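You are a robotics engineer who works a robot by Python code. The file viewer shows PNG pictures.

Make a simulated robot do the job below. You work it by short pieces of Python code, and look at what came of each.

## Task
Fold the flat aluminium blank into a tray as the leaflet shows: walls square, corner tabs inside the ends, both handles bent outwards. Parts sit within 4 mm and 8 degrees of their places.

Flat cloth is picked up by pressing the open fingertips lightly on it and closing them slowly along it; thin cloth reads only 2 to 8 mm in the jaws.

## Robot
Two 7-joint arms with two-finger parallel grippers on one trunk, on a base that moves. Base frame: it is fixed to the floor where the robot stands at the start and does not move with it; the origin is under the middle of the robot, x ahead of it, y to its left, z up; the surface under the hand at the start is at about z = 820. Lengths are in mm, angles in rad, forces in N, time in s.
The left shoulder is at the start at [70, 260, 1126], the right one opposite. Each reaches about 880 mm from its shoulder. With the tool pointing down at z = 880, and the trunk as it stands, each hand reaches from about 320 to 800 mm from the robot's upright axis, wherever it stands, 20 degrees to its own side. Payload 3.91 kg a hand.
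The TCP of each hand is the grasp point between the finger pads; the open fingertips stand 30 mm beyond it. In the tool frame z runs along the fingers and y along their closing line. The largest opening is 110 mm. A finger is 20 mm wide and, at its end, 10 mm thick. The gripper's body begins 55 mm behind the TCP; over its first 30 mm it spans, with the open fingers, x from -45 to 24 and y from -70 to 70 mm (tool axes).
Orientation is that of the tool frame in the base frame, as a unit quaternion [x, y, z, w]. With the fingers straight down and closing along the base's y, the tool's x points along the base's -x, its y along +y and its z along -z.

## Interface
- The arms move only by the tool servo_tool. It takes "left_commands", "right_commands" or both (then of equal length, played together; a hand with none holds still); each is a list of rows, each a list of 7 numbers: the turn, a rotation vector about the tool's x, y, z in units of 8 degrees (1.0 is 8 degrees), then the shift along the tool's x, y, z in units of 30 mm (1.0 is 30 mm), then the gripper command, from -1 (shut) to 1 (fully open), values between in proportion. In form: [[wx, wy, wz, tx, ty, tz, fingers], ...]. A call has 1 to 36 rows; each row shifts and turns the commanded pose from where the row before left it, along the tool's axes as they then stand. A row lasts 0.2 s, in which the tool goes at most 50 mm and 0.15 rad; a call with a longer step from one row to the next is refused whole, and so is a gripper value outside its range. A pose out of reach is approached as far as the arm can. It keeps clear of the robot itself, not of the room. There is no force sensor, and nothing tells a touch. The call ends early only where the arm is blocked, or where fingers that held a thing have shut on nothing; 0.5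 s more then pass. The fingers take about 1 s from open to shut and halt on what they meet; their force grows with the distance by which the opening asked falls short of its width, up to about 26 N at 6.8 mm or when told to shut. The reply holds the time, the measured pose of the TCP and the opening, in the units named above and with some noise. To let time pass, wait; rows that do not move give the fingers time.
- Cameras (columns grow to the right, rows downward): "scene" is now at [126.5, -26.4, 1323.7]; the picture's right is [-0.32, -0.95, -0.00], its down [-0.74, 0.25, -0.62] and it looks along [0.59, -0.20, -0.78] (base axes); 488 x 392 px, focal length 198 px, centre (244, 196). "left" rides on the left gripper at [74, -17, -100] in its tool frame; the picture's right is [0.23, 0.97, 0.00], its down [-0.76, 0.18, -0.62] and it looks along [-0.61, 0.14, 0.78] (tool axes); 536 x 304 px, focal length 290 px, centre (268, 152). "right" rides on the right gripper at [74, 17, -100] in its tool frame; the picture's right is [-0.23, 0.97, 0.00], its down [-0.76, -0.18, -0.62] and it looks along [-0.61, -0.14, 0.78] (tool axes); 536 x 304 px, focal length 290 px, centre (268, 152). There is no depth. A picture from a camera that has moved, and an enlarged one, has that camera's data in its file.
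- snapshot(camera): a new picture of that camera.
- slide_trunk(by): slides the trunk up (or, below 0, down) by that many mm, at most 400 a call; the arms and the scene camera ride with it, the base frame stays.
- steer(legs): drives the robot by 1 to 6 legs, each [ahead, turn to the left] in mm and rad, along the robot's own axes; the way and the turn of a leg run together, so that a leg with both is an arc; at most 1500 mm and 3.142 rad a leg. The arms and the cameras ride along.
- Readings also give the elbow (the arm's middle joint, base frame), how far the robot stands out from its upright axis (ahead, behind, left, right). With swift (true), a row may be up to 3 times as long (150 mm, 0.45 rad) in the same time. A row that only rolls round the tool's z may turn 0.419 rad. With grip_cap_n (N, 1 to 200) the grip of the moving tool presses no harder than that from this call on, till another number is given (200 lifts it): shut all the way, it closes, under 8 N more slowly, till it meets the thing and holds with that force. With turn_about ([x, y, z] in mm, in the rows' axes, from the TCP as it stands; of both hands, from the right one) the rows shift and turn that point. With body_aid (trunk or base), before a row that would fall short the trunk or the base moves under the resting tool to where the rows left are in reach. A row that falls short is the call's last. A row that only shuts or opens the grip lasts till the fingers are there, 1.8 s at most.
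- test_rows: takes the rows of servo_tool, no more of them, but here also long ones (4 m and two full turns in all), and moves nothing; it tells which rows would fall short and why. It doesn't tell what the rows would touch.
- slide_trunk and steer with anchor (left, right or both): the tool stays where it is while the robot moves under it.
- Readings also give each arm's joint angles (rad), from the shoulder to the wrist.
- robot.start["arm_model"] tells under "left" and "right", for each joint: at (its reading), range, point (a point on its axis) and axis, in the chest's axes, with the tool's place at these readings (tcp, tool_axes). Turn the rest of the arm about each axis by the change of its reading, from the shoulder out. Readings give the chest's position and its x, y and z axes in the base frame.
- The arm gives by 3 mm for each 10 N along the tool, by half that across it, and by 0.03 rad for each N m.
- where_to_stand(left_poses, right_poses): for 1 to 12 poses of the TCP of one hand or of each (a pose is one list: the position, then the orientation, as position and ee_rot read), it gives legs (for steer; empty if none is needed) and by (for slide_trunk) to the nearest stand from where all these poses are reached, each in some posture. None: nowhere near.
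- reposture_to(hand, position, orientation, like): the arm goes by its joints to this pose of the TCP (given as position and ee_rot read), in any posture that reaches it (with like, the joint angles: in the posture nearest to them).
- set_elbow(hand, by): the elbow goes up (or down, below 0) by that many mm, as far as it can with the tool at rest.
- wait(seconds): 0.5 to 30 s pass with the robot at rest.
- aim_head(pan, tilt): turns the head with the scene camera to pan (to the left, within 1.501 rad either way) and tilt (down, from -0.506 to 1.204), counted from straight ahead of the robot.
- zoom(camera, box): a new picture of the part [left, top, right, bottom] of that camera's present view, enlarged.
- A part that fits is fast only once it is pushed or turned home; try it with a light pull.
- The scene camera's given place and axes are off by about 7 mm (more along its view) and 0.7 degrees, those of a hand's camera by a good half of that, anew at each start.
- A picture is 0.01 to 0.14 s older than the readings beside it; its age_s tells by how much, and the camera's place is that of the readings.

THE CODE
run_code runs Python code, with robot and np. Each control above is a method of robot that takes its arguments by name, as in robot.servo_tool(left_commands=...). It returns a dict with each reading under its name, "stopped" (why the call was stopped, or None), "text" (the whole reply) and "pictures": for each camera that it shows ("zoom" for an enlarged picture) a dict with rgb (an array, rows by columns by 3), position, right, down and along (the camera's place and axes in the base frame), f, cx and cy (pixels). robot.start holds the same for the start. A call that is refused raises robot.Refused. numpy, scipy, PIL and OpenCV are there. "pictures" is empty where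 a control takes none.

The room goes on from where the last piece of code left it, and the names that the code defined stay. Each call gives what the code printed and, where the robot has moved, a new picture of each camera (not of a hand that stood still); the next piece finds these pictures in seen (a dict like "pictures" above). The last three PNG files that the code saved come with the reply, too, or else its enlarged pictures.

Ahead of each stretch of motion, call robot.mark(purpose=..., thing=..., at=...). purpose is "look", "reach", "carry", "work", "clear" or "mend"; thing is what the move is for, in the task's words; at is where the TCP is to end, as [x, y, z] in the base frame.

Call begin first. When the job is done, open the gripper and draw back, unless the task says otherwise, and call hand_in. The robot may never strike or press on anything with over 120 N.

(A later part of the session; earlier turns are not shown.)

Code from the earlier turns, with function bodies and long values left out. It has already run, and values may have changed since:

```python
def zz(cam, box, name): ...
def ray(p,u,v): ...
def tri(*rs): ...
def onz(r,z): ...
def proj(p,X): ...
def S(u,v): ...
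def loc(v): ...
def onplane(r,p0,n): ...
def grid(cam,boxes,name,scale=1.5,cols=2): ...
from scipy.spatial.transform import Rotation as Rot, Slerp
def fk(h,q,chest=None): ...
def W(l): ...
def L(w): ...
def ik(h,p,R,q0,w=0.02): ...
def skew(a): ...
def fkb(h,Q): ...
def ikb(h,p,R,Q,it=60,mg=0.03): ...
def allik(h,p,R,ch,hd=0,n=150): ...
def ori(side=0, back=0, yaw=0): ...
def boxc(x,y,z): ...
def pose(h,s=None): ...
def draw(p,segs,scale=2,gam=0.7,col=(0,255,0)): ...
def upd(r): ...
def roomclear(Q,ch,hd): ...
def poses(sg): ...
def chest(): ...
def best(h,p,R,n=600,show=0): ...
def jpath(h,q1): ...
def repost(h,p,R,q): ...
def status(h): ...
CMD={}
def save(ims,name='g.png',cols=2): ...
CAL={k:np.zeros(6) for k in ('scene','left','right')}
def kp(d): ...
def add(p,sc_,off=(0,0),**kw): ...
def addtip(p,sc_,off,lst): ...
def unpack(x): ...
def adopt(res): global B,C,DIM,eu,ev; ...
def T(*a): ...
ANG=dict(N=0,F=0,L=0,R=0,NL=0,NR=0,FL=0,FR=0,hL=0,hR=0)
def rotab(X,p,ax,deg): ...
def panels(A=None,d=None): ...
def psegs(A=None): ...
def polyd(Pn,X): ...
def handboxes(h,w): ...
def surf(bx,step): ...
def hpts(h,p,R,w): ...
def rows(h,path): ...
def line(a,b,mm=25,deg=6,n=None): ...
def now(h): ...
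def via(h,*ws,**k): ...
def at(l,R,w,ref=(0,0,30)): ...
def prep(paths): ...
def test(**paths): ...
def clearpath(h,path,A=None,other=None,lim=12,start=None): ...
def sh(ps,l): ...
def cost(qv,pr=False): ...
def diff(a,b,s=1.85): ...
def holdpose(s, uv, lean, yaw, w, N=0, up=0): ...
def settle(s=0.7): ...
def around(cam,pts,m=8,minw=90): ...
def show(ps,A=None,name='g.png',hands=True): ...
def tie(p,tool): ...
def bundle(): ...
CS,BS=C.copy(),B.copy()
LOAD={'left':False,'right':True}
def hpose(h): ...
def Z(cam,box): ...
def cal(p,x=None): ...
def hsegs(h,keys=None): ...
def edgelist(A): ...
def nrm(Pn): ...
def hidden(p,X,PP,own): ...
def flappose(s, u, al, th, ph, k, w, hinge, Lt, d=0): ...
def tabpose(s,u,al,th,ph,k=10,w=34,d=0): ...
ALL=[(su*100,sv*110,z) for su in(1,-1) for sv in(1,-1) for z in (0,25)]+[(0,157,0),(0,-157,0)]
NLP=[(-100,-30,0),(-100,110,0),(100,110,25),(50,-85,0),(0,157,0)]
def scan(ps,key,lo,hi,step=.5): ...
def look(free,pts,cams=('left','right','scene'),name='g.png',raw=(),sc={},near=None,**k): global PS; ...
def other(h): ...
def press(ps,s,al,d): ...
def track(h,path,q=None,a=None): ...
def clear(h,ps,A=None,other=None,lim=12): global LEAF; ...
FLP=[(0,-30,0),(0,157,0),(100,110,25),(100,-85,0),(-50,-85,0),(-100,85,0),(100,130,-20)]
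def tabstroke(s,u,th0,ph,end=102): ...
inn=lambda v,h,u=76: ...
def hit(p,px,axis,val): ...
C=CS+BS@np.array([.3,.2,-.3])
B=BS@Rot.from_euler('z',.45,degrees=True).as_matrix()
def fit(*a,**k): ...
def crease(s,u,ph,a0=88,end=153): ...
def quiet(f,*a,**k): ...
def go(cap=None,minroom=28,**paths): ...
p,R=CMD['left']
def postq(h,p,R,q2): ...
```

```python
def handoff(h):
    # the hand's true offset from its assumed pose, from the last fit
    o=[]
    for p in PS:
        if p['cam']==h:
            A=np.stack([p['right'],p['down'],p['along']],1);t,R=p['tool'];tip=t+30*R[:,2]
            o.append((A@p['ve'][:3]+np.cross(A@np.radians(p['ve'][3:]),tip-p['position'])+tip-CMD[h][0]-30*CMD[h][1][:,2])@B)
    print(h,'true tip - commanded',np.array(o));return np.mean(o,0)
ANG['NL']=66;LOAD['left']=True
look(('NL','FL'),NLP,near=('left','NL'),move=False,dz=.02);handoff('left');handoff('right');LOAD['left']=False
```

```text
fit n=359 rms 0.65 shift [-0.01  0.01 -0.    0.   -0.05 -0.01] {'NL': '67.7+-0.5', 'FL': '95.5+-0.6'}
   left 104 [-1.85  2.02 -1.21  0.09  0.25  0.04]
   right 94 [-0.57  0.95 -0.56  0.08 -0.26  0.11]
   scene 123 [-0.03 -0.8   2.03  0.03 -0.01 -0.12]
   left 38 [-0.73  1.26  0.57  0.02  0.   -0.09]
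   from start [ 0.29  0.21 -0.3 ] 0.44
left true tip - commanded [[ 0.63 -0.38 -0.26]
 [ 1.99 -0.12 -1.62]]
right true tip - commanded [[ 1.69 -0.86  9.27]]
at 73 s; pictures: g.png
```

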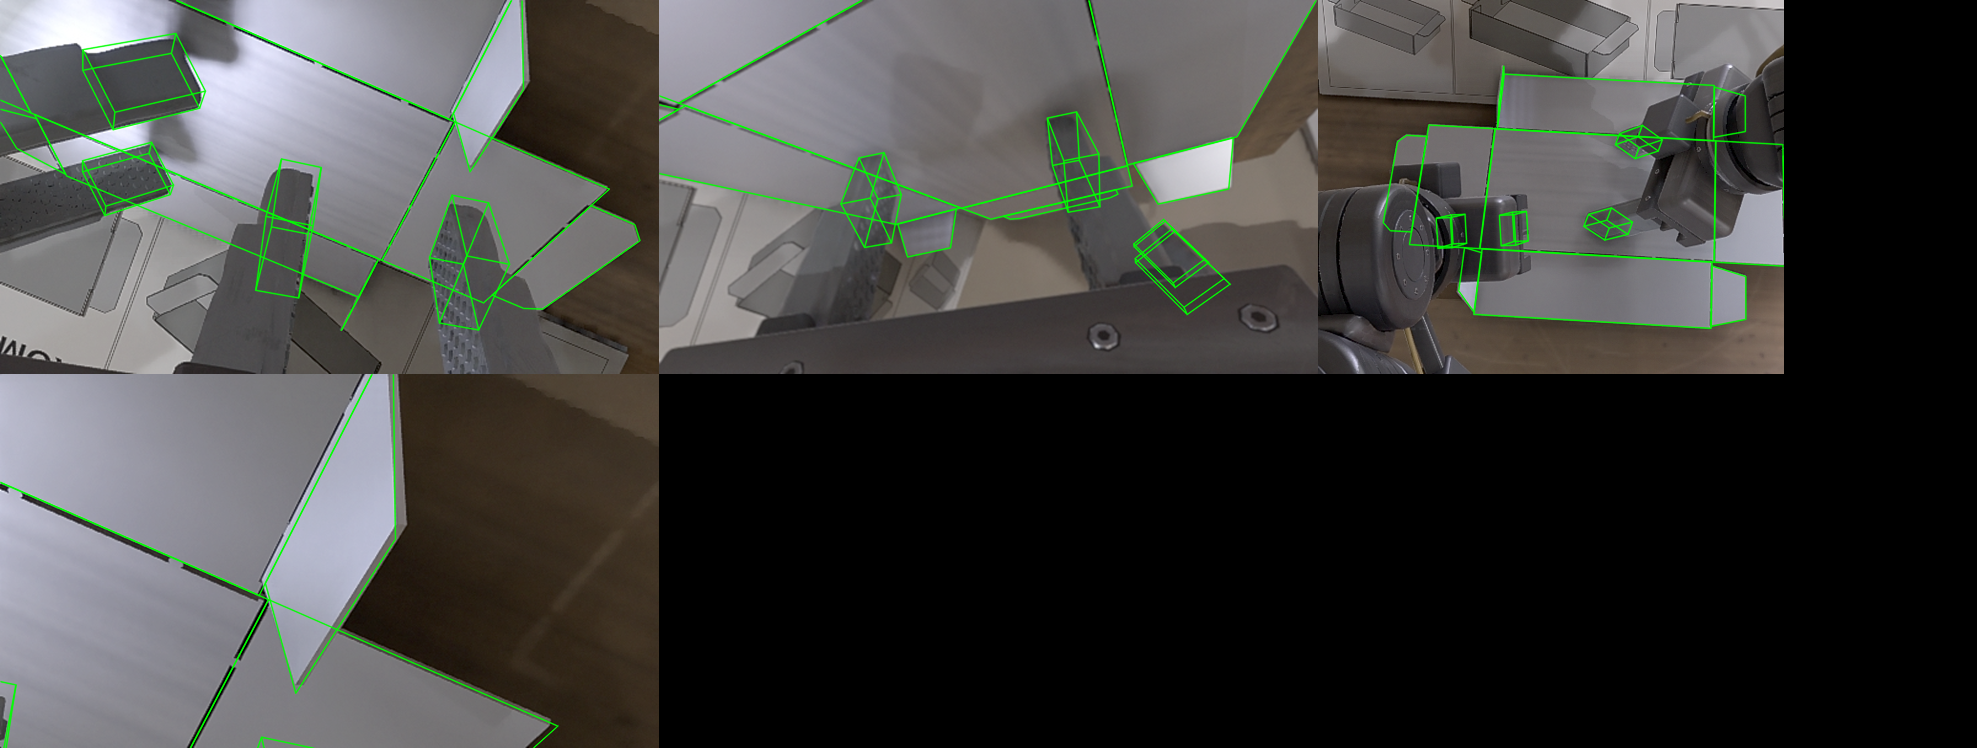

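```python
ANG['FL']=93
s0=tabpose(1,-69,57,13,30,3)
pa=via('left',sh(s0,(4,1,13)),s0,mm=20)+[tabpose(1,-69,72,13,30,3,d=1)]+crease(1,-69,30,end=154)
robot.mark(purpose='work',thing='near left corner tab',at=pa[-1][0].round().tolist())
go(left=pa);upd(robot.wait(seconds=3));ANG['NL']=160;LOAD['left']=True
look(('NL','N'),NLP,name='a1.png',cams=('left','scene'),sc={'NL':(140,175)},near=('left','NL'),move=False,dz=.02);handoff('left')
pa=[tabpose(1,-69,a,13,30,3) for a in (155,138,120,103,88,74)]
robot.mark(purpose='clear',thing='near left corner tab',at=pa[-1][0].round().tolist())
go(left=pa);LOAD['left']=False;ANG['NL']=88;ANG['N']=0
look(('NL',),NLP,raw=('left',),sc={'NL':(65,110)},near=('left','NL'));
```

```text
left t 75.3 tip [-68.1  50.4  12.2] err [0.9 0.4 0.7] [-0.  -0.   0.1] w 35.0 q [-0.21 -0.09 -0.44  1.87  0.45 -1.1  -0.01] elbow [-467.  187.  191.] clear 107
right t 75.3 tip [ 2.4 -8.2  6.6] err [ 0.1 -0.3  8.3] [ 0.8 -0.2 -0. ] w 60.4 q [ 0.64  0.26 -1.11  1.31 -0.79 -0.4   0.61] elbow [-195. -362.  271.] 
scan NL [(161.0, 0.326), (163.5, 0.314), (166.5, 0.224)]
fit n=244 rms 0.55 shift [-0.01 -0.01  0.   -0.01 -0.01  0.03] {'NL': '161.8+-0.8', 'N': '-4.4+-0.3'}
   left 99 [0.82 0.52 0.71 0.07 0.04 0.27]
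   scene 129 [-0.55 -0.27  1.8   0.09  0.    0.15]
   left 16 [0.97 0.5  0.48 0.01 0.03 0.01]
   from start [ 0.27  0.18 -0.3 ] 0.51
left true tip - commanded [[1.54 1.42 0.37]
 [1.39 1.49 0.56]]
left t 80.7 tip [-66.7  73.4  23.4] err [2.3 0.8 0.2] [ 0.  -0.1 -0. ] w 34.8 q [-0.24 -0.1  -0.33  1.93  0.29 -1.15  0.04] elbow [-476.  192.  193.] clear 109
right t 80.7 tip [ 2.4 -8.2  6.6] err [ 0.1 -0.4  8.3] [ 0.8 -0.2  0. ] w 60.5 q [ 0.64  0.26 -1.11  1.31 -0.79 -0.4   0.61] elbow [-196. -362.  271.] 
scan NL [(90.5, 0.675), (96.0, 0.528), (95.0, 0.523)]
fit n=359 rms 0.61 shift [-0.    0.83 -0.12 -0.   -0.02 -0.17] {'NL': '92.4+-0.5'}
   left 94 [-0.28  0.11 -0.02 -0.12  0.21  0.06]
   right 100 [ 1.4   0.56 -1.23  0.13 -0.24  0.1 ]
   scene 131 [-0.1  -0.02  0.88 -0.05 -0.04 -0.13]
   left 34 [ 0.18  0.21  0.02 -0.04 -0.01  0.02]
   from start [-2.4  -0.15 -0.42] 0.81
at 81 s; pictures: scene, left, a1.png, g.png
```

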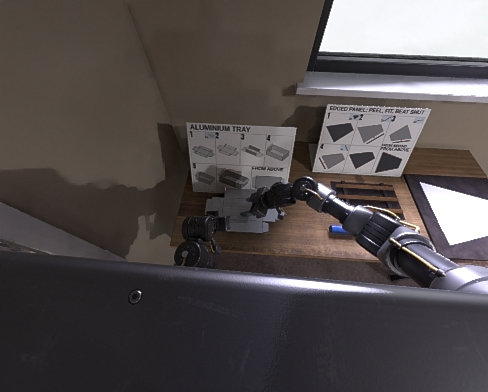

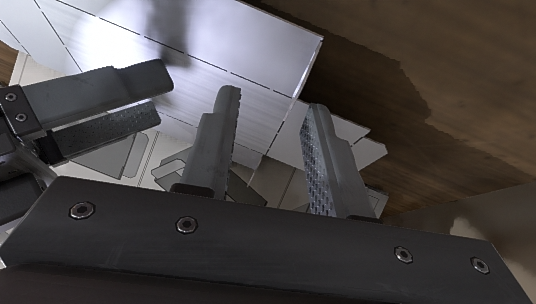

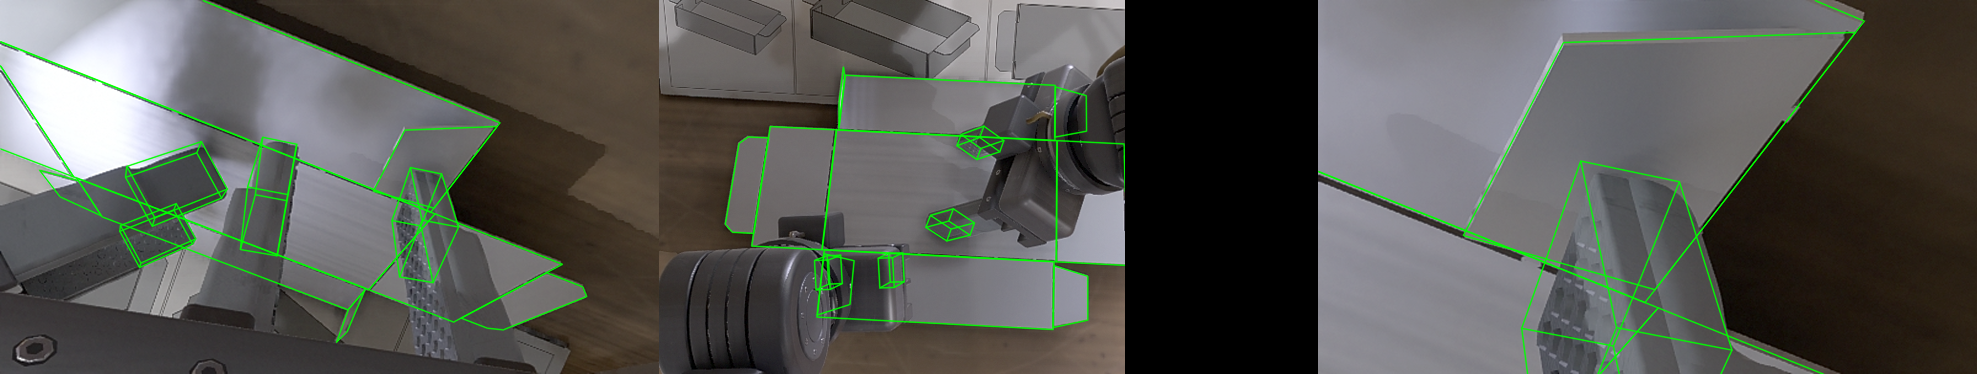

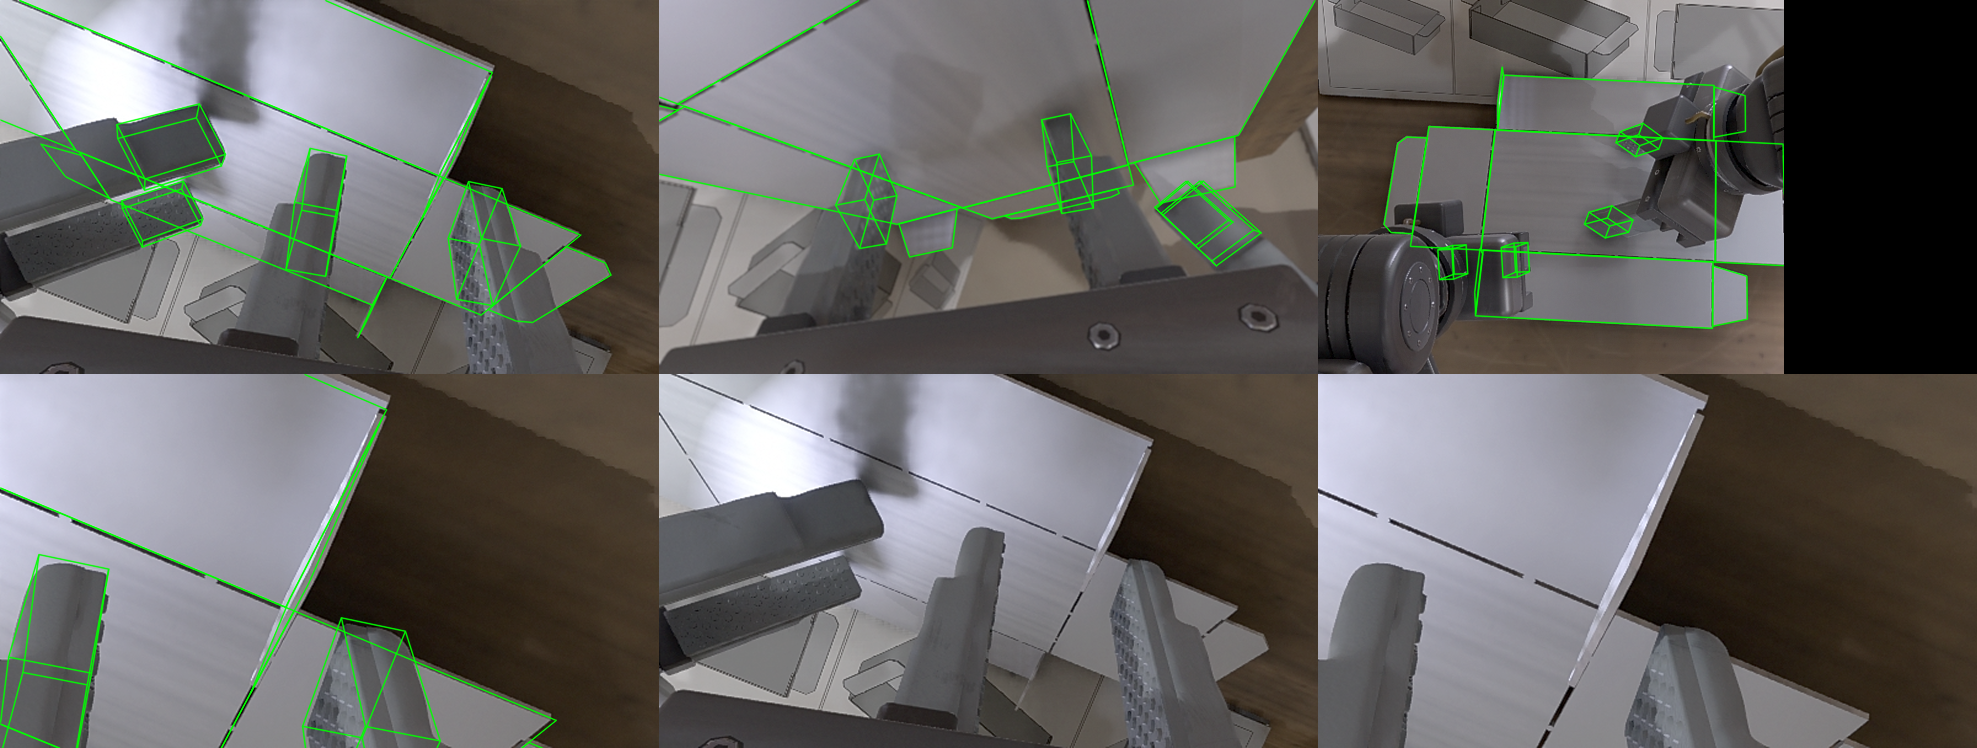

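```python
def reset(du=.3,dv=.2,yaw=.5):
    global C,B
    C=CS+BS@np.array([du,dv,-.3]);B=BS@Rot.from_euler('z',yaw,degrees=True).as_matrix()
reset();ANG['N']=-3
for p in PS: p.pop('ve',None)
fit(PS,('NL','N'))
UP=dict(N=104,F=104,NL=90,NR=90,FL=90,FR=90)
for lean,yaw,uv,w in ((37,75,(0,18),36),(35,62,(4,15),36),(32,55,(5,15),36),(30,70,(4,18),36)):
    hp=holdpose(1,uv,lean,yaw,w);print(lean,yaw,clear('left',hp,UP))
    print('  ',[{k:v for k,v in clear('right',ps,other=hp).items() if 'other' in k} for ps in (crease(-1,-69,30)[-1],crease(-1,75,27)[-1])])
    a=now('left');track('left',via('left',sh(a,(0,0,20)),sh(hp,(-15,15,40)),hp));best('left',hp[0],hp[1],show=1)
```

```text
fit n=365 rms 0.56 shift [-2.65 -0.27 -0.11 -0.01  0.01  0.31] {'NL': '92.4+-0.5', 'N': '-1.9+-0.3'}
   left 95 [-0.32  0.13 -0.   -0.12  0.22  0.06]
   right 105 [ 1.51 -0.12 -0.76 -0.01 -0.27 -0.14]
   scene 131 [-0.21  0.19  0.65 -0.04 -0.03 -0.1 ]
   left 34 [ 0.15  0.22  0.03 -0.06  0.    0.02]
   from start [-2.34 -0.09 -0.41] 0.81
37 75 {'tip+1:base': -0.5, 'fin+1:F': 7.9, 'tip-1:base': -0.5, 'tip-1:N': 11.5, 'fin-1:N': -0.7, 'body:N': 11.1}
   [{'tip+1:other': 44, 'body:other': 40}, {'body:other': 37}]
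end q [ 0.29  0.09 -0.21  1.34 -1.21 -0.81  0.15] elbow [-273.  259.  211.] room [ 94. 107. 107. 107. 107. 107. 107. 107. 107.  84.  55.  40.  37.  41.  45.  50.]
[ 0.29  0.09 -0.21  1.34 -1.21 -0.81  0.15] 0.25 [-273.  260.  211.] 50.0
35 62 {'tip+1:base': -0.5, 'tip+1:F': 9.5, 'fin+1:F': 7.0, 'tip-1:base': -0.5, 'fin-1:N': -0.7}
   [{'tip+1:other': 44, 'fin+1:other': 44, 'body:other': 27}, {'body:other': 27, 'wrist:other': 41, 'cam:other': 33}]
end q [ 0.14 -0.24  0.2   1.47 -0.98 -1.19 -0.27] elbow [-334.  152.  203.] room [ 94. 107. 107. 107. 107. 107. 107. 107. 107. 107. 107. 107. 107. 107.]
[ 0.17 -0.07 -0.04  1.46 -1.03 -1.04  0.03] 0.33 [-319.  208.  197.] 70.0
32 55 {'tip+1:base': -0.4, 'tip+1:F': 8.5, 'fin+1:F': 7.0, 'tip-1:base': -0.4, 'fin-1:N': -0.6}
   [{'tip+1:other': 44, 'fin+1:other': 39, 'body:other': 23}, {'body:other': 19, 'wrist:other': 33, 'cam:other': 21}]
end q [ 0.1  -0.21  0.05  1.53 -0.75 -1.2  -0.24] elbow [-347.  158.  198.] room [ 94. 105. 107. 107. 107. 107. 107. 107. 107. 107. 107. 107. 107.]
[ 0.14 -0.07 -0.12  1.51 -0.86 -1.11  0.06] 0.33 [-329.  206.  195.] 68.0
30 70 {'tip+1:base': -0.4, 'tip+1:F': 8.7, 'fin+1:F': 3.6, 'tip-1:base': -0.4, 'fin-1:N': 0.5}
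   [{'body:other': 32}, {'body:other': 21, 'wrist:other': 39, 'cam:other': 38}]
end q [ 0.22 -0.23  0.21  1.39 -1.12 -1.3  -0.25] elbow [-304.  154.  210.] room [ 94. 107. 107. 107. 107. 107. 107. 107. 107. 107. 107. 107. 107. 107. 107.]
[ 0.33  0.11 -0.34  1.38 -1.16 -0.92  0.33] 0.3 [-260.  263.  217.] 59.0
at 81 s; pictures: none, as the robot has not moved
```

```python
def both(pl,pr,A=None,lim=12):
    pp=prep(dict(left=pl,right=pr));out={}
    for a,b in zip(pp['left'],pp['right']):
        for h,x,y in (('left',a,b),('right',b,None)):
            for k,v in clear(h,x,A,y,lim).items(): out[h[0]+' '+k]=min(v,out.get(h[0]+' '+k,99))
    return out
HP=dict(s=1,uv=(7,16),lean=35,yaw=68,w=30)
a=now('left');h8=holdpose(**HP,up=8)
pL=via('left',sh(a,(0,0,18)),mm=9)+line(sh(a,(0,0,18)),sh(h8,(-12,12,26)),n=11)+line(sh(h8,(-12,12,26)),h8,n=2)+line(h8,holdpose(**HP),n=2)+line(holdpose(**HP),holdpose(**HP,N=34),n=3)
b=now('right');pre=sh(tabpose(-1,-69,0,37,30,9),(0,-9,6))
pR=via('right',sh(b,(0,-3,12)),sh(b,(-2,-10,34)),mm=13)+line(sh(b,(-2,-10,34)),sh(pre,(0,-6,22)),n=11)+line(sh(pre,(0,-6,22)),pre,n=3)
print(both(pL[:-5],pR));track('left',pL);track('right',pR);test(left=pL,right=pR);
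```

```text
{'l tip+1:NL': 6.5, 'r tip+1:base': 4.0, 'r tip-1:base': 4.0, 'r tip-1:F': 9.1, 'l tip-1:other': 41, 'r tip-1:R': 9.9, 'r tip-1:NR': 2.7, 'l tip+1:base': 7.5, 'l tip-1:base': 7.5}
end q [ 0.19 -0.25  0.27  1.37 -1.04 -1.21 -0.37] elbow [-315.  149.  208.] room [102.  96. 107. 107. 107. 107. 107. 107. 107. 107. 107. 107. 107. 107. 107. 107. 107. 107. 107. 107.]
end q [ 0.03  0.43 -0.73  1.79 -0.35 -0.64  1.41] elbow [-396. -422.  213.] room 
20 rows: every row is in reach
at 81 s; pictures: scene
```

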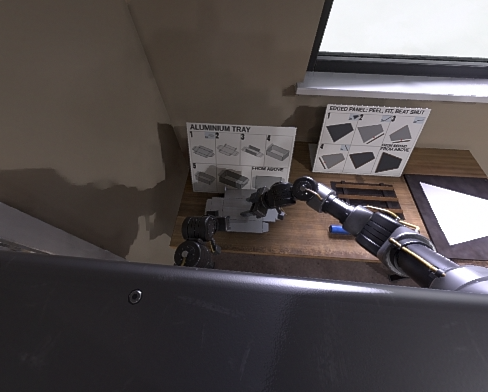

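```python
pre=sh(tabpose(-1,-69,0,37,30,9),(0,-12,4))
pR=via('right',sh(b,(0,-3,12)),sh(b,(-2,-10,34)),mm=13)+line(sh(b,(-2,-10,34)),sh(pre,(0,-9,22)),n=11)+line(sh(pre,(0,-9,22)),pre,n=3)
robot.mark(purpose='reach',thing='near right corner tab (left hand holds the base)',at=pre[0].round().tolist())
go(left=pL,right=pR);LOAD.update(left=True,right=False)
mir=lambda P:[(a,-b,c_) for a,b,c_ in P]
NRP=mir(NLP);FRP=mir(FLP)
look(('N','NL','FL'),NRP,raw=('right',),near=('right','NR'));
```

```text
left t 86.2 tip [10.3  9.   5.4] err [-0.7  2.6  8.6] [-0.2 -0.3 -0. ] w 31.4 q [ 0.27  0.06 -0.21  1.38 -1.11 -0.89  0.17] elbow [-284.  249.  206.] clear 48
right t 86.2 tip [-64.8 -98.9  12.4] err [4.  0.6 6.6] [ 0.6 -0.3 -0.5] w 33.4 q [ 0.04  0.43 -0.71  1.79 -0.37 -0.64  1.42] elbow [-396. -423.  211.] 
fit n=323 rms 0.55 shift [ 1.98  0.55  0.09 -0.01  0.   -0.02] {'N': '-2.3+-0.4', 'NL': '90.6+-0.9', 'FL': '95.8+-0.9'}
   left 138 [ 0.14  0.39 -0.7  -0.02  0.11  0.15]
   right 15 [ 0.   -0.25 -0.04  0.1  -0.02  0.06]
   scene 166 [-0.4  -0.65  0.76  0.03 -0.05  0.01]
   right 4 [-0.29  0.12  0.04 -0.03 -0.12 -0.01]
   from start [-0.37  0.49 -0.21] 0.79
at 86 s; pictures: scene, right, left, g.png
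```

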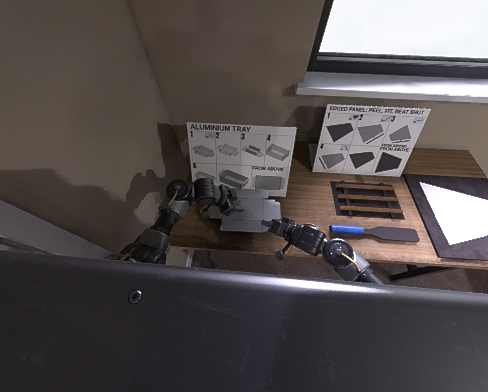

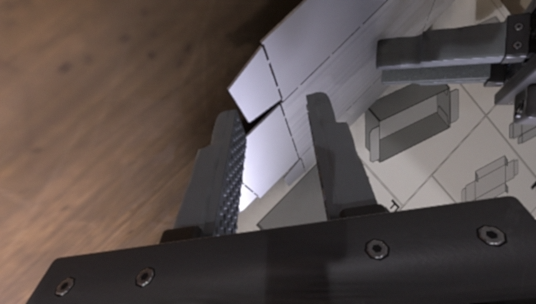

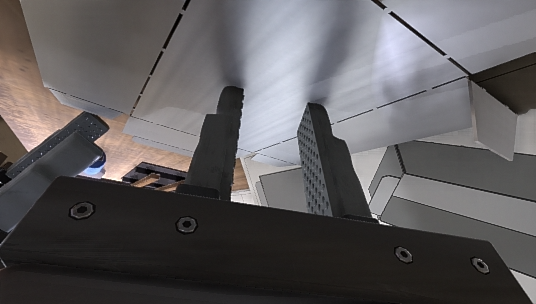

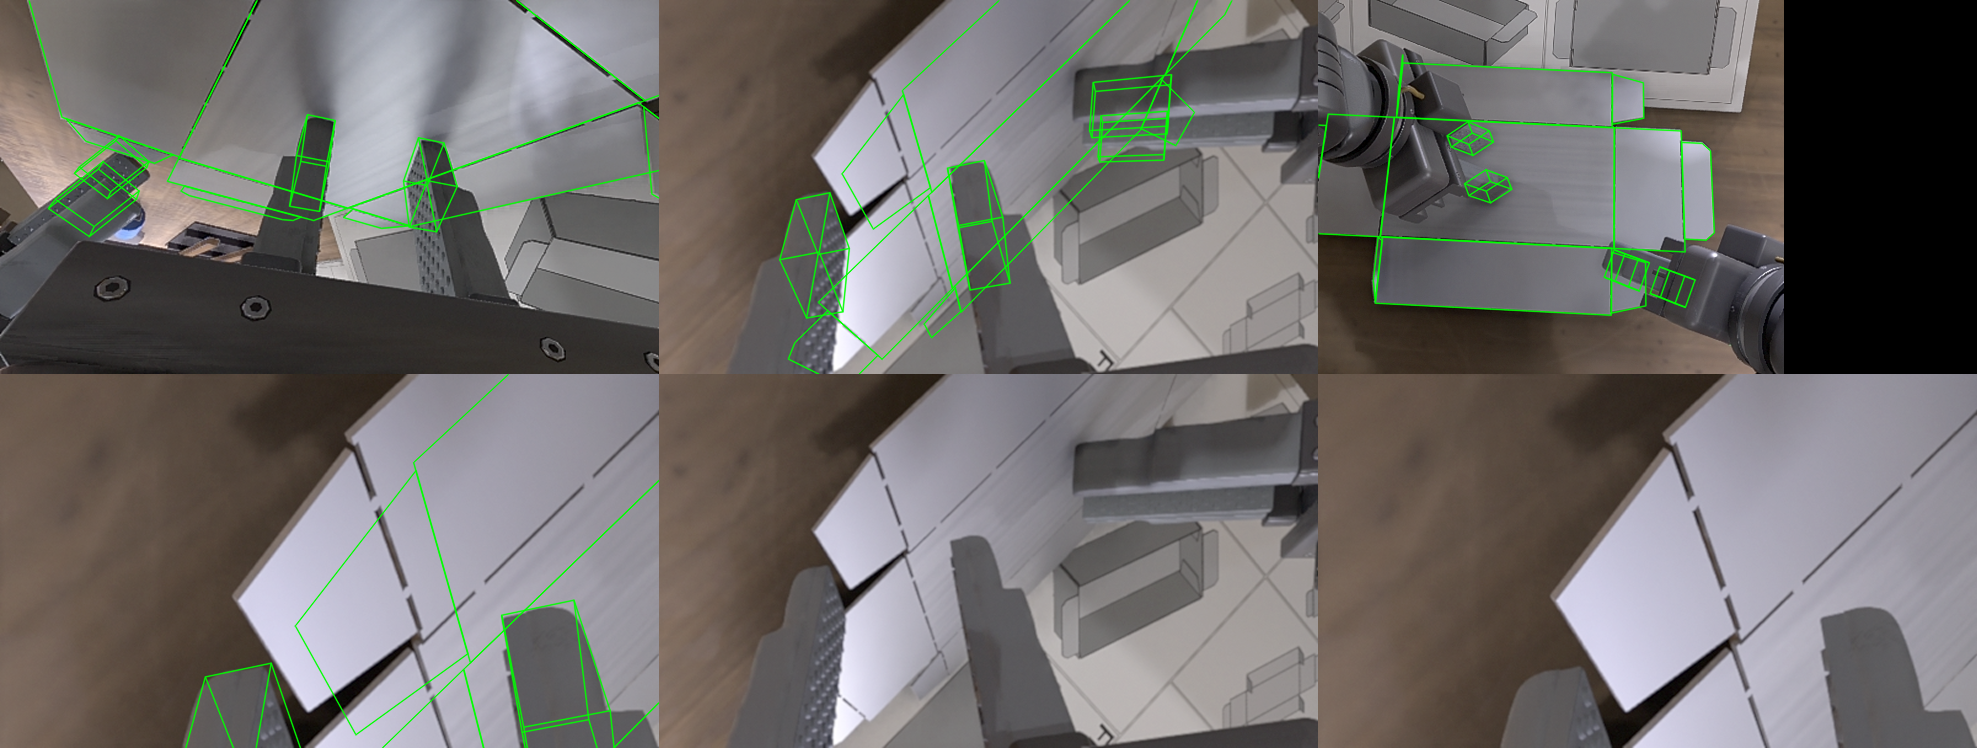

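```python
LOAD['right']=True
look(('N',),NRP,near=('right','NR'));o=handoff('right');handoff('left')
Rm=pose('right')[1];Rc=CMD['right'][1];tip=CMD['right'][0]+30*Rc[:,2]+B@o
Rn=Rot.from_rotvec(.8*Rot.from_matrix(Rm@Rc.T).as_rotvec()).as_matrix()@Rc
CMD['right']=(tip-30*Rn[:,2],Rn);LOAD['right']=False;status('right');ANG['FL']=93
print(clear('right',now('right')))
```

```text
fit n=462 rms 0.54 shift [ 0.95 -1.28 -0.09  0.01 -0.02 -0.08] {'N': '-2.0+-0.2'}
   left 140 [0.33 0.88 0.79 0.02 0.08 0.17]
   right 115 [ 1.08 -0.01 -1.46  0.05 -0.11 -0.07]
   scene 158 [ 0.07 -0.91  1.47  0.05  0.02  0.09]
   right 49 [ 0.63  0.31 -1.67  0.13  0.07 -0.14]
   from start [ 0.6  -0.78 -0.39] 0.71
right true tip - commanded [[2.99 1.17 7.84]
 [2.8  1.08 7.99]]
left true tip - commanded [[0.51 2.04 9.15]]
right t 86.2 tip [-67.5 -98.3  12.4] err [ 1.3 -0.4 -1.1] [ 0.1 -0.1 -0.1] w 33.4 q [ 0.04  0.43 -0.71  1.79 -0.37 -0.64  1.42] elbow [-398. -423.  211.] 
{'tip-1:NR': 1.2, 'tip-1:R': 9.9}
at 86 s; pictures: g.png
```

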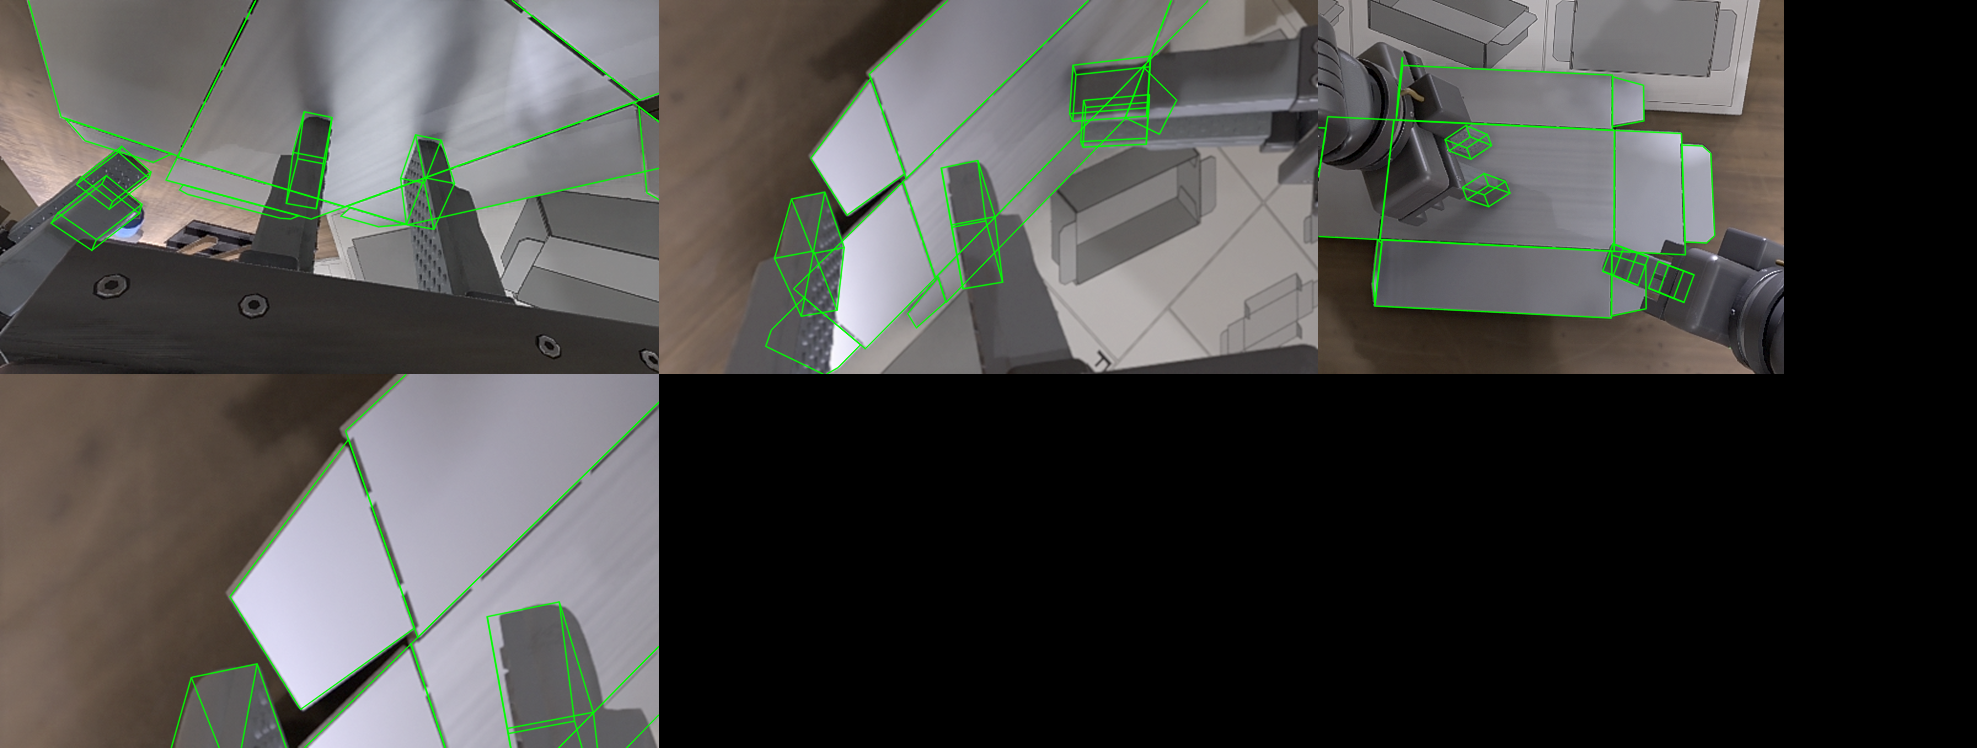

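```python
s0=sh(tabpose(-1,-69,0,37,30,10),(0,-4,0))
pa=via('right',s0,mm=7)+[sh(x,(0,0,-.7)) for x in tabstroke(-1,-69,37,30)]
robot.mark(purpose='work',thing='near right corner tab',at=pa[-1][0].round().tolist())
go(right=pa);upd(robot.wait(seconds=25));ANG['NR']=100;LOAD['right']=True
look(('NR','N'),NRP,name='a1.png',cams=('right','scene'),sc={'NR':(85,118)},near=('right','NR'),move=False,dz=.02);handoff('right')
go(right=[tabpose(-1,-69,a,14,30,3) for a in (92,78)]);ANG['NR']=80;LOAD['right']=False
look(('NR','N'),NRP,cams=('right','scene'),sc={'NR':(65,110)},near=('right','NR'),move=False,dz=.02);
```

```text
left t 89.2 tip [7.1 8.  7.3] err [-0.9  0.9 10.5] [-0.2 -0.3 -0. ] w 31.4 q [ 0.27  0.06 -0.21  1.38 -1.1  -0.89  0.17] elbow [-287.  249.  206.] clear 46
right t 89.2 tip [-68.9 -67.9  22.5] err [-0.  -5.7 -1.6] [-0.2 -0.2 -0.2] w 34.4 q [ 0.21  0.32 -1.08  1.84  0.11 -1.22  1.09] elbow [-342. -376.  207.] 
scan NR [(100.0, 0.597), (94.5, 0.532), (96.0, 0.49)]
fit n=288 rms 0.68 shift [-0.01 -0.    0.   -0.   -0.   -0.06] {'NR': '98.1+-0.5', 'N': '0.1+-0.3'}
   right 125 [ 1.13  0.55  0.24  0.04  0.13 -0.13]
   scene 125 [ 0.6   0.07  1.13  0.06 -0.09 -0.4 ]
   right 38 [0.83 0.13 0.83 0.1  0.15 0.05]
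   from start [ 0.59 -0.79 -0.3 ] 0.62
right true tip - commanded [[-1.21 -3.42 -0.9 ]
 [-0.93 -3.37 -1.68]]
left t 115.8 tip [10.1  7.6  5.3] err [2.  0.5 8.4] [-0.3 -0.4 -0.1] w 31.4 q [ 0.27  0.06 -0.21  1.38 -1.1  -0.89  0.17] elbow [-285.  247.  209.] clear 47
right t 115.8 tip [-71.4 -72.4  22.4] err [-2.5 -1.2 -1.6] [ 0.2 -0.2 -0. ] w 33.8 q [ 0.19  0.33 -1.06  1.85  0.08 -1.2   1.09] elbow [-346. -384.  205.] 
scan NR [(77.0, 0.56), (96.0, 0.488), (92.0, 0.44)]
fit n=274 rms 0.61 shift [ 0.07  0.03  0.   -0.01  0.03 -0.04] {'NR': '76.5+-0.6', 'N': '1.0+-0.3'}
   right 114 [-0.65 -0.67 -0.92  0.16 -0.05 -0.1 ]
   scene 129 [ 0.35 -0.32  1.36  0.04 -0.08 -0.34]
   right 31 [-0.67 -0.57 -0.29  0.26 -0.06 -0.11]
   from start [ 0.72 -0.75 -0.3 ] 0.56
at 116 s; pictures: scene, right, a1.png, g.png
```

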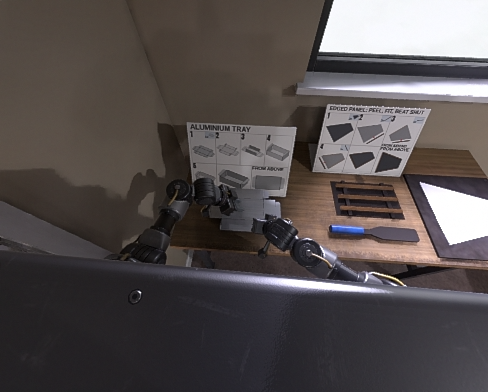

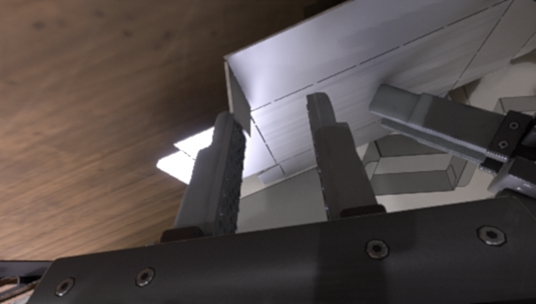

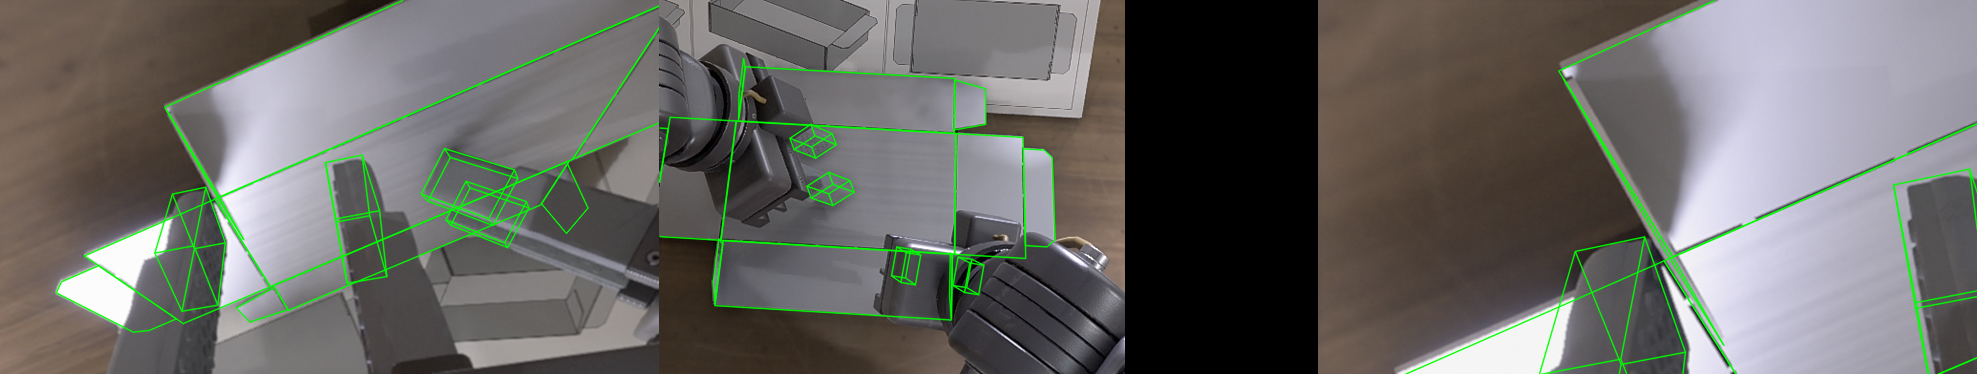

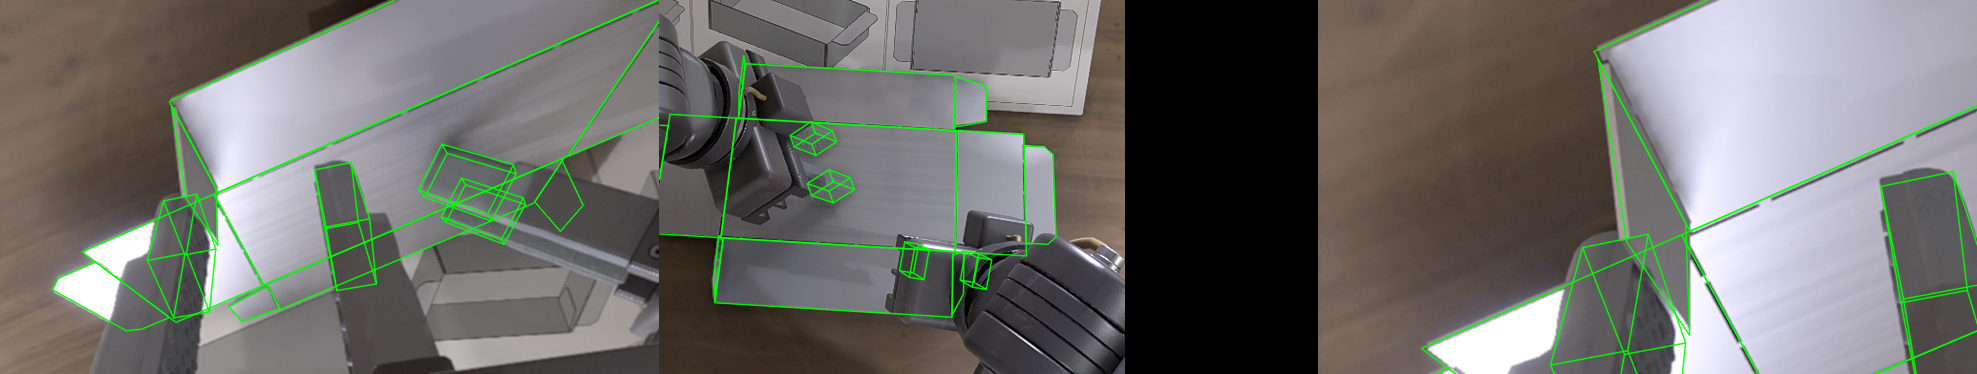

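```python
go(right=[tabpose(-1,-69,a,14,30,3) for a in (64,50)]);ANG['NR']=60
look(('NR','N'),NRP,sc={'NR':(45,85)},near=('right','NR'),raw=('right',));
```

```text
left t 116.5 tip [9.9 7.5 5.3] err [1.9 0.5 8.4] [-0.3 -0.5 -0.1] w 31.4 q [ 0.27  0.06 -0.21  1.38 -1.1  -0.89  0.17] elbow [-286.  247.  209.] clear 47
right t 116.5 tip [-71.2 -83.6  15.7] err [-2.2 -2.4 -2.9] [ 0.2 -0.1  0.3] w 33.7 q [ 0.17  0.34 -1.03  1.85  0.06 -1.17  1.09] elbow [-351. -389.  211.] 
scan NR [(59.5, 0.957), (62.5, 0.775), (56.5, 0.736)]
fit n=283 rms 0.64 shift [ 0.85  0.28  0.27 -0.01  0.01 -0.16] {'NR': '58.4+-0.5', 'N': '0.5+-0.3'}
   left 67 [ 0.68  0.67 -0.71 -0.05  0.04  0.01]
   right 114 [-0.06 -0.44  0.43  0.09 -0.17  0.04]
   scene 65 [-0.08 -0.04  0.17 -0.01 -0.04 -0.05]
   right 37 [-0.33 -0.23 -0.15  0.13 -0.03 -0.02]
   from start [ 4.25 -0.72 -0.03] 0.08
at 117 s; pictures: scene, right, g.png
```

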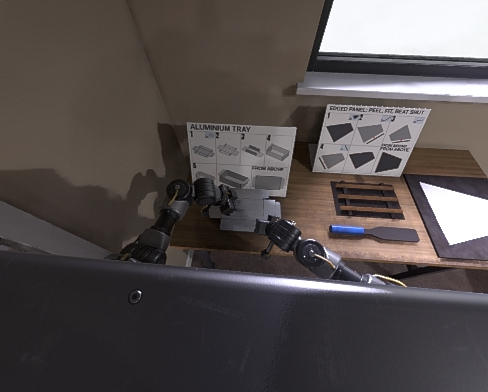

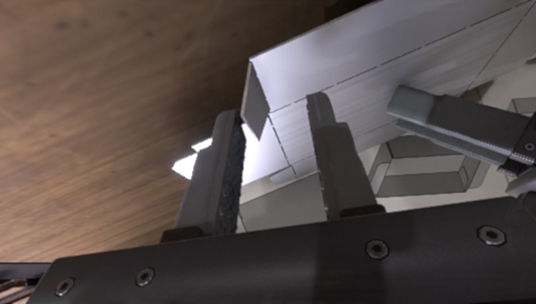

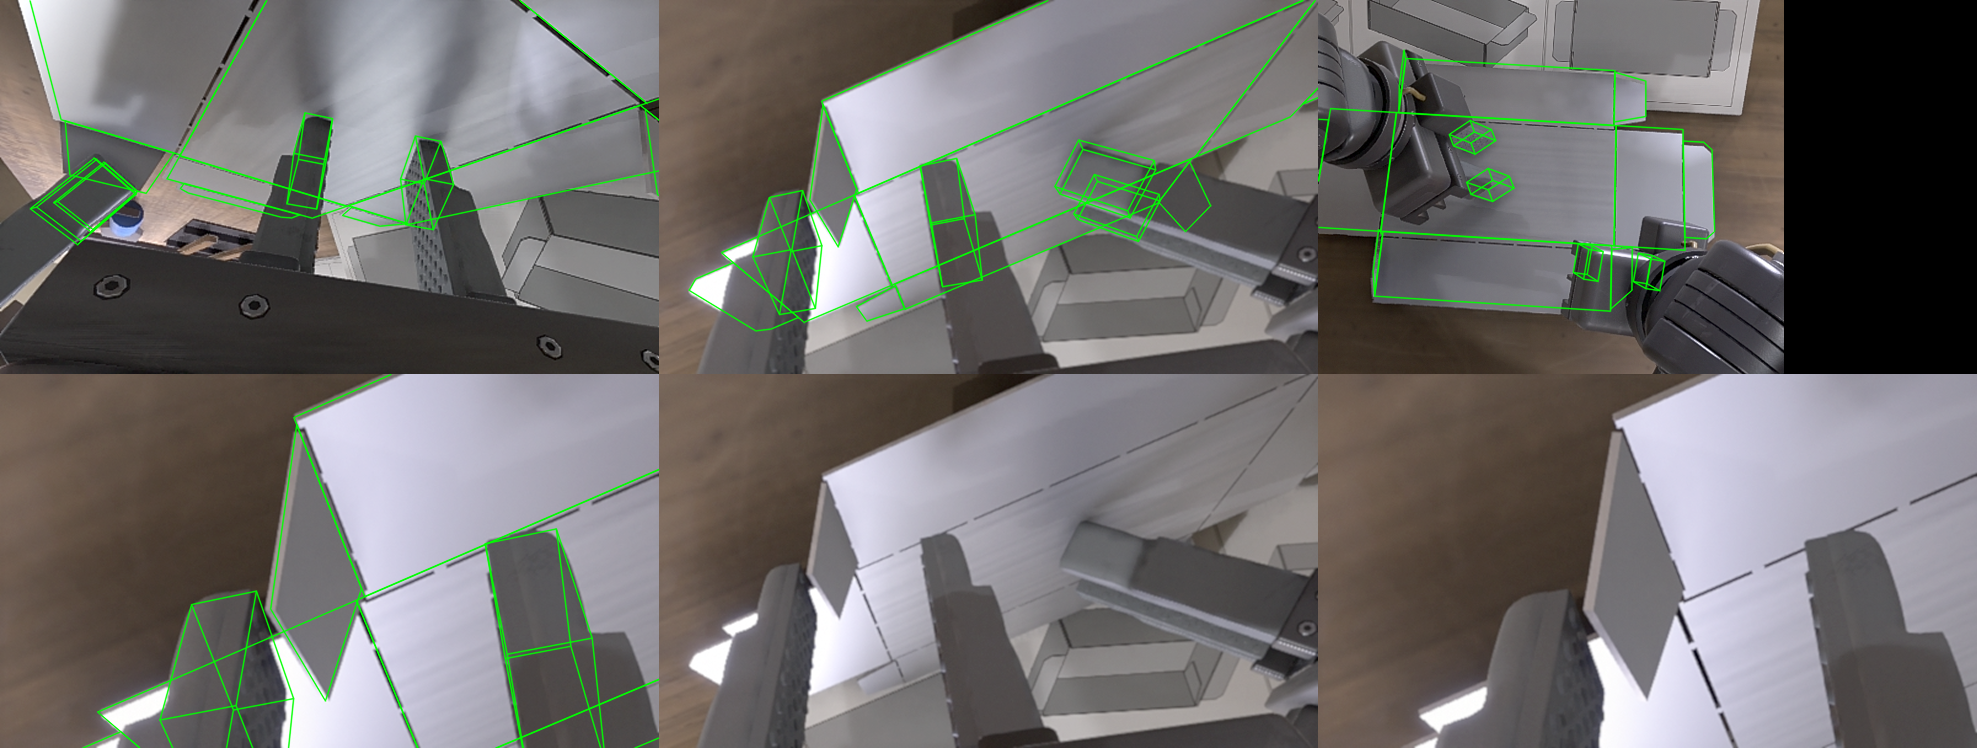

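```python
CAL['scene']=CAL['scene']+np.array([0,-.85,1.9,.02,-.04,-.09])
def relook(h,free,pts,**k):
    # frame from the steady scene camera, hand offset from its own camera
    global PS
    LOAD[h]=True;PS=[around(c_,pts if c_!='scene' else ALL,6,82 if c_=='scene' else 150) for c_ in ('left','right','scene')];PS[2]['sig']=.3
    for p in PS[:2]: p['sig']=2.
    quiet(fit,PS[2:],());fit(PS,free,**k);LOAD[h]=False;return handoff(h)
reset(-1,0,.7);o=relook('right',('NR','N'),NRP)
CMD['right']=(CMD['right'][0]+B@(.6*o+.4*np.array([-1.5,-1.3,-1.8])),CMD['right'][1])
pa=[tabpose(-1,-69,a,14,30,3,d=d) for a,d in ((58,0),(72,1))]+crease(-1,-69,30,end=154)
robot.mark(purpose='work',thing='near right corner tab',at=pa[-1][0].round().tolist())
go(right=pa);ANG['NR']=160;LOAD['right']=True
PS=[around('right',NRP,6,150),around('scene',NRP,6,82),around('right',panels()['NR'],14,100)];PSl=PS
pa=[tabpose(-1,-69,a,13,30,3) for a in (155,138,120,103,88,72)]
robot.mark(purpose='clear',thing='near right corner tab',at=pa[-1][0].round().tolist())
go(right=pa);LOAD['right']=False
quiet(fit,PSl,('N',),move=False);ANG['NR']=scan(PSl,'NR',140,175);fit(PSl,('NR','N'),move=False)
ANG['NR']=88
look(('NR','N'),NRP,raw=('right',),sc={'NR':(65,110)},near=('right','NR'));
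```

```text
fit n=371 rms 0.57 shift [ 0.13 -0.97 -0.04  0.01 -0.01 -0.01] {'NR': '57.7+-0.9', 'N': '0.5+-0.3'}
   left 124 [-0.73  0.56 -0.35 -0.01  0.16 -0.01]
   right 117 [ 1.32  0.62 -0.02 -0.03 -0.21 -0.08]
   scene 130 [ 0.02 -0.   -0.    0.01  0.07 -0.01]
   from start [ 1.26 -1.83 -0.34] 0.24
right true tip - commanded [[-1.78 -1.82 -1.95]]
left t 118.6 tip [9.3 8.6 5.3] err [2.  0.4 8.4] [-0.3 -0.5 -0.1] w 31.4 q [ 0.27  0.06 -0.21  1.38 -1.1  -0.89  0.17] elbow [-287.  246.  209.] clear 47
right t 118.6 tip [-68.5 -50.3  12.7] err [ 0.5 -0.3  1.2] [-0.1 -0.1 -0.1] w 33.9 q [ 0.27  0.28 -1.19  1.78  0.21 -1.24  1.07] elbow [-320. -368.  208.] 
left t 120.4 tip [9.3 8.5 5.3] err [2.  0.4 8.4] [-0.6 -0.4 -0. ] w 31.4 q [ 0.27  0.06 -0.21  1.38 -1.1  -0.89  0.17] elbow [-287.  246.  209.] clear 47
right t 120.4 tip [-69.2 -72.4  22.4] err [-0.3  1.  -0.5] [-0.  -0.1  0.1] w 33.6 q [ 0.21  0.32 -1.09  1.84  0.13 -1.23  1.07] elbow [-339. -382.  207.] 
scan NR [(159.5, 0.531), (162.0, 0.512), (165.0, 0.35)]
fit n=255 rms 0.65 shift [ 0.    0.   -0.08  0.01 -0.01  0.  ] {'NR': '158.1+-1.0', 'N': '-3.9+-0.3'}
   right 115 [ 0.61  1.21 -0.57 -0.02 -0.14 -0.1 ]
   scene 125 [ 0.36 -0.02 -0.28  0.    0.04 -0.05]
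   right 15 [ 0.19  0.01 -0.26 -0.03 -0.   -0.  ]
   from start [ 1.26 -1.83 -0.38] 0.26
scan NR [(84.0, 0.881), (87.5, 0.816), (97.0, 0.768)]
fit n=349 rms 0.63 shift [ 0.3   0.62 -0.2   0.02  0.   -0.28] {'NR': '81.5+-0.5', 'N': '-2.1+-0.3'}
   left 118 [-1.19  0.21 -0.34 -0.05  0.15  0.09]
   right 125 [ 0.4   0.11  0.03 -0.14 -0.18 -0.09]
   scene 69 [ 0.22  0.04 -0.31 -0.02  0.09  0.05]
   right 37 [-0.15  0.31 -0.08 -0.08  0.07 -0.09]
   from start [ 0.75 -3.81 -0.5 ] 0.18
at 121 s; pictures: scene, right, g.png
```

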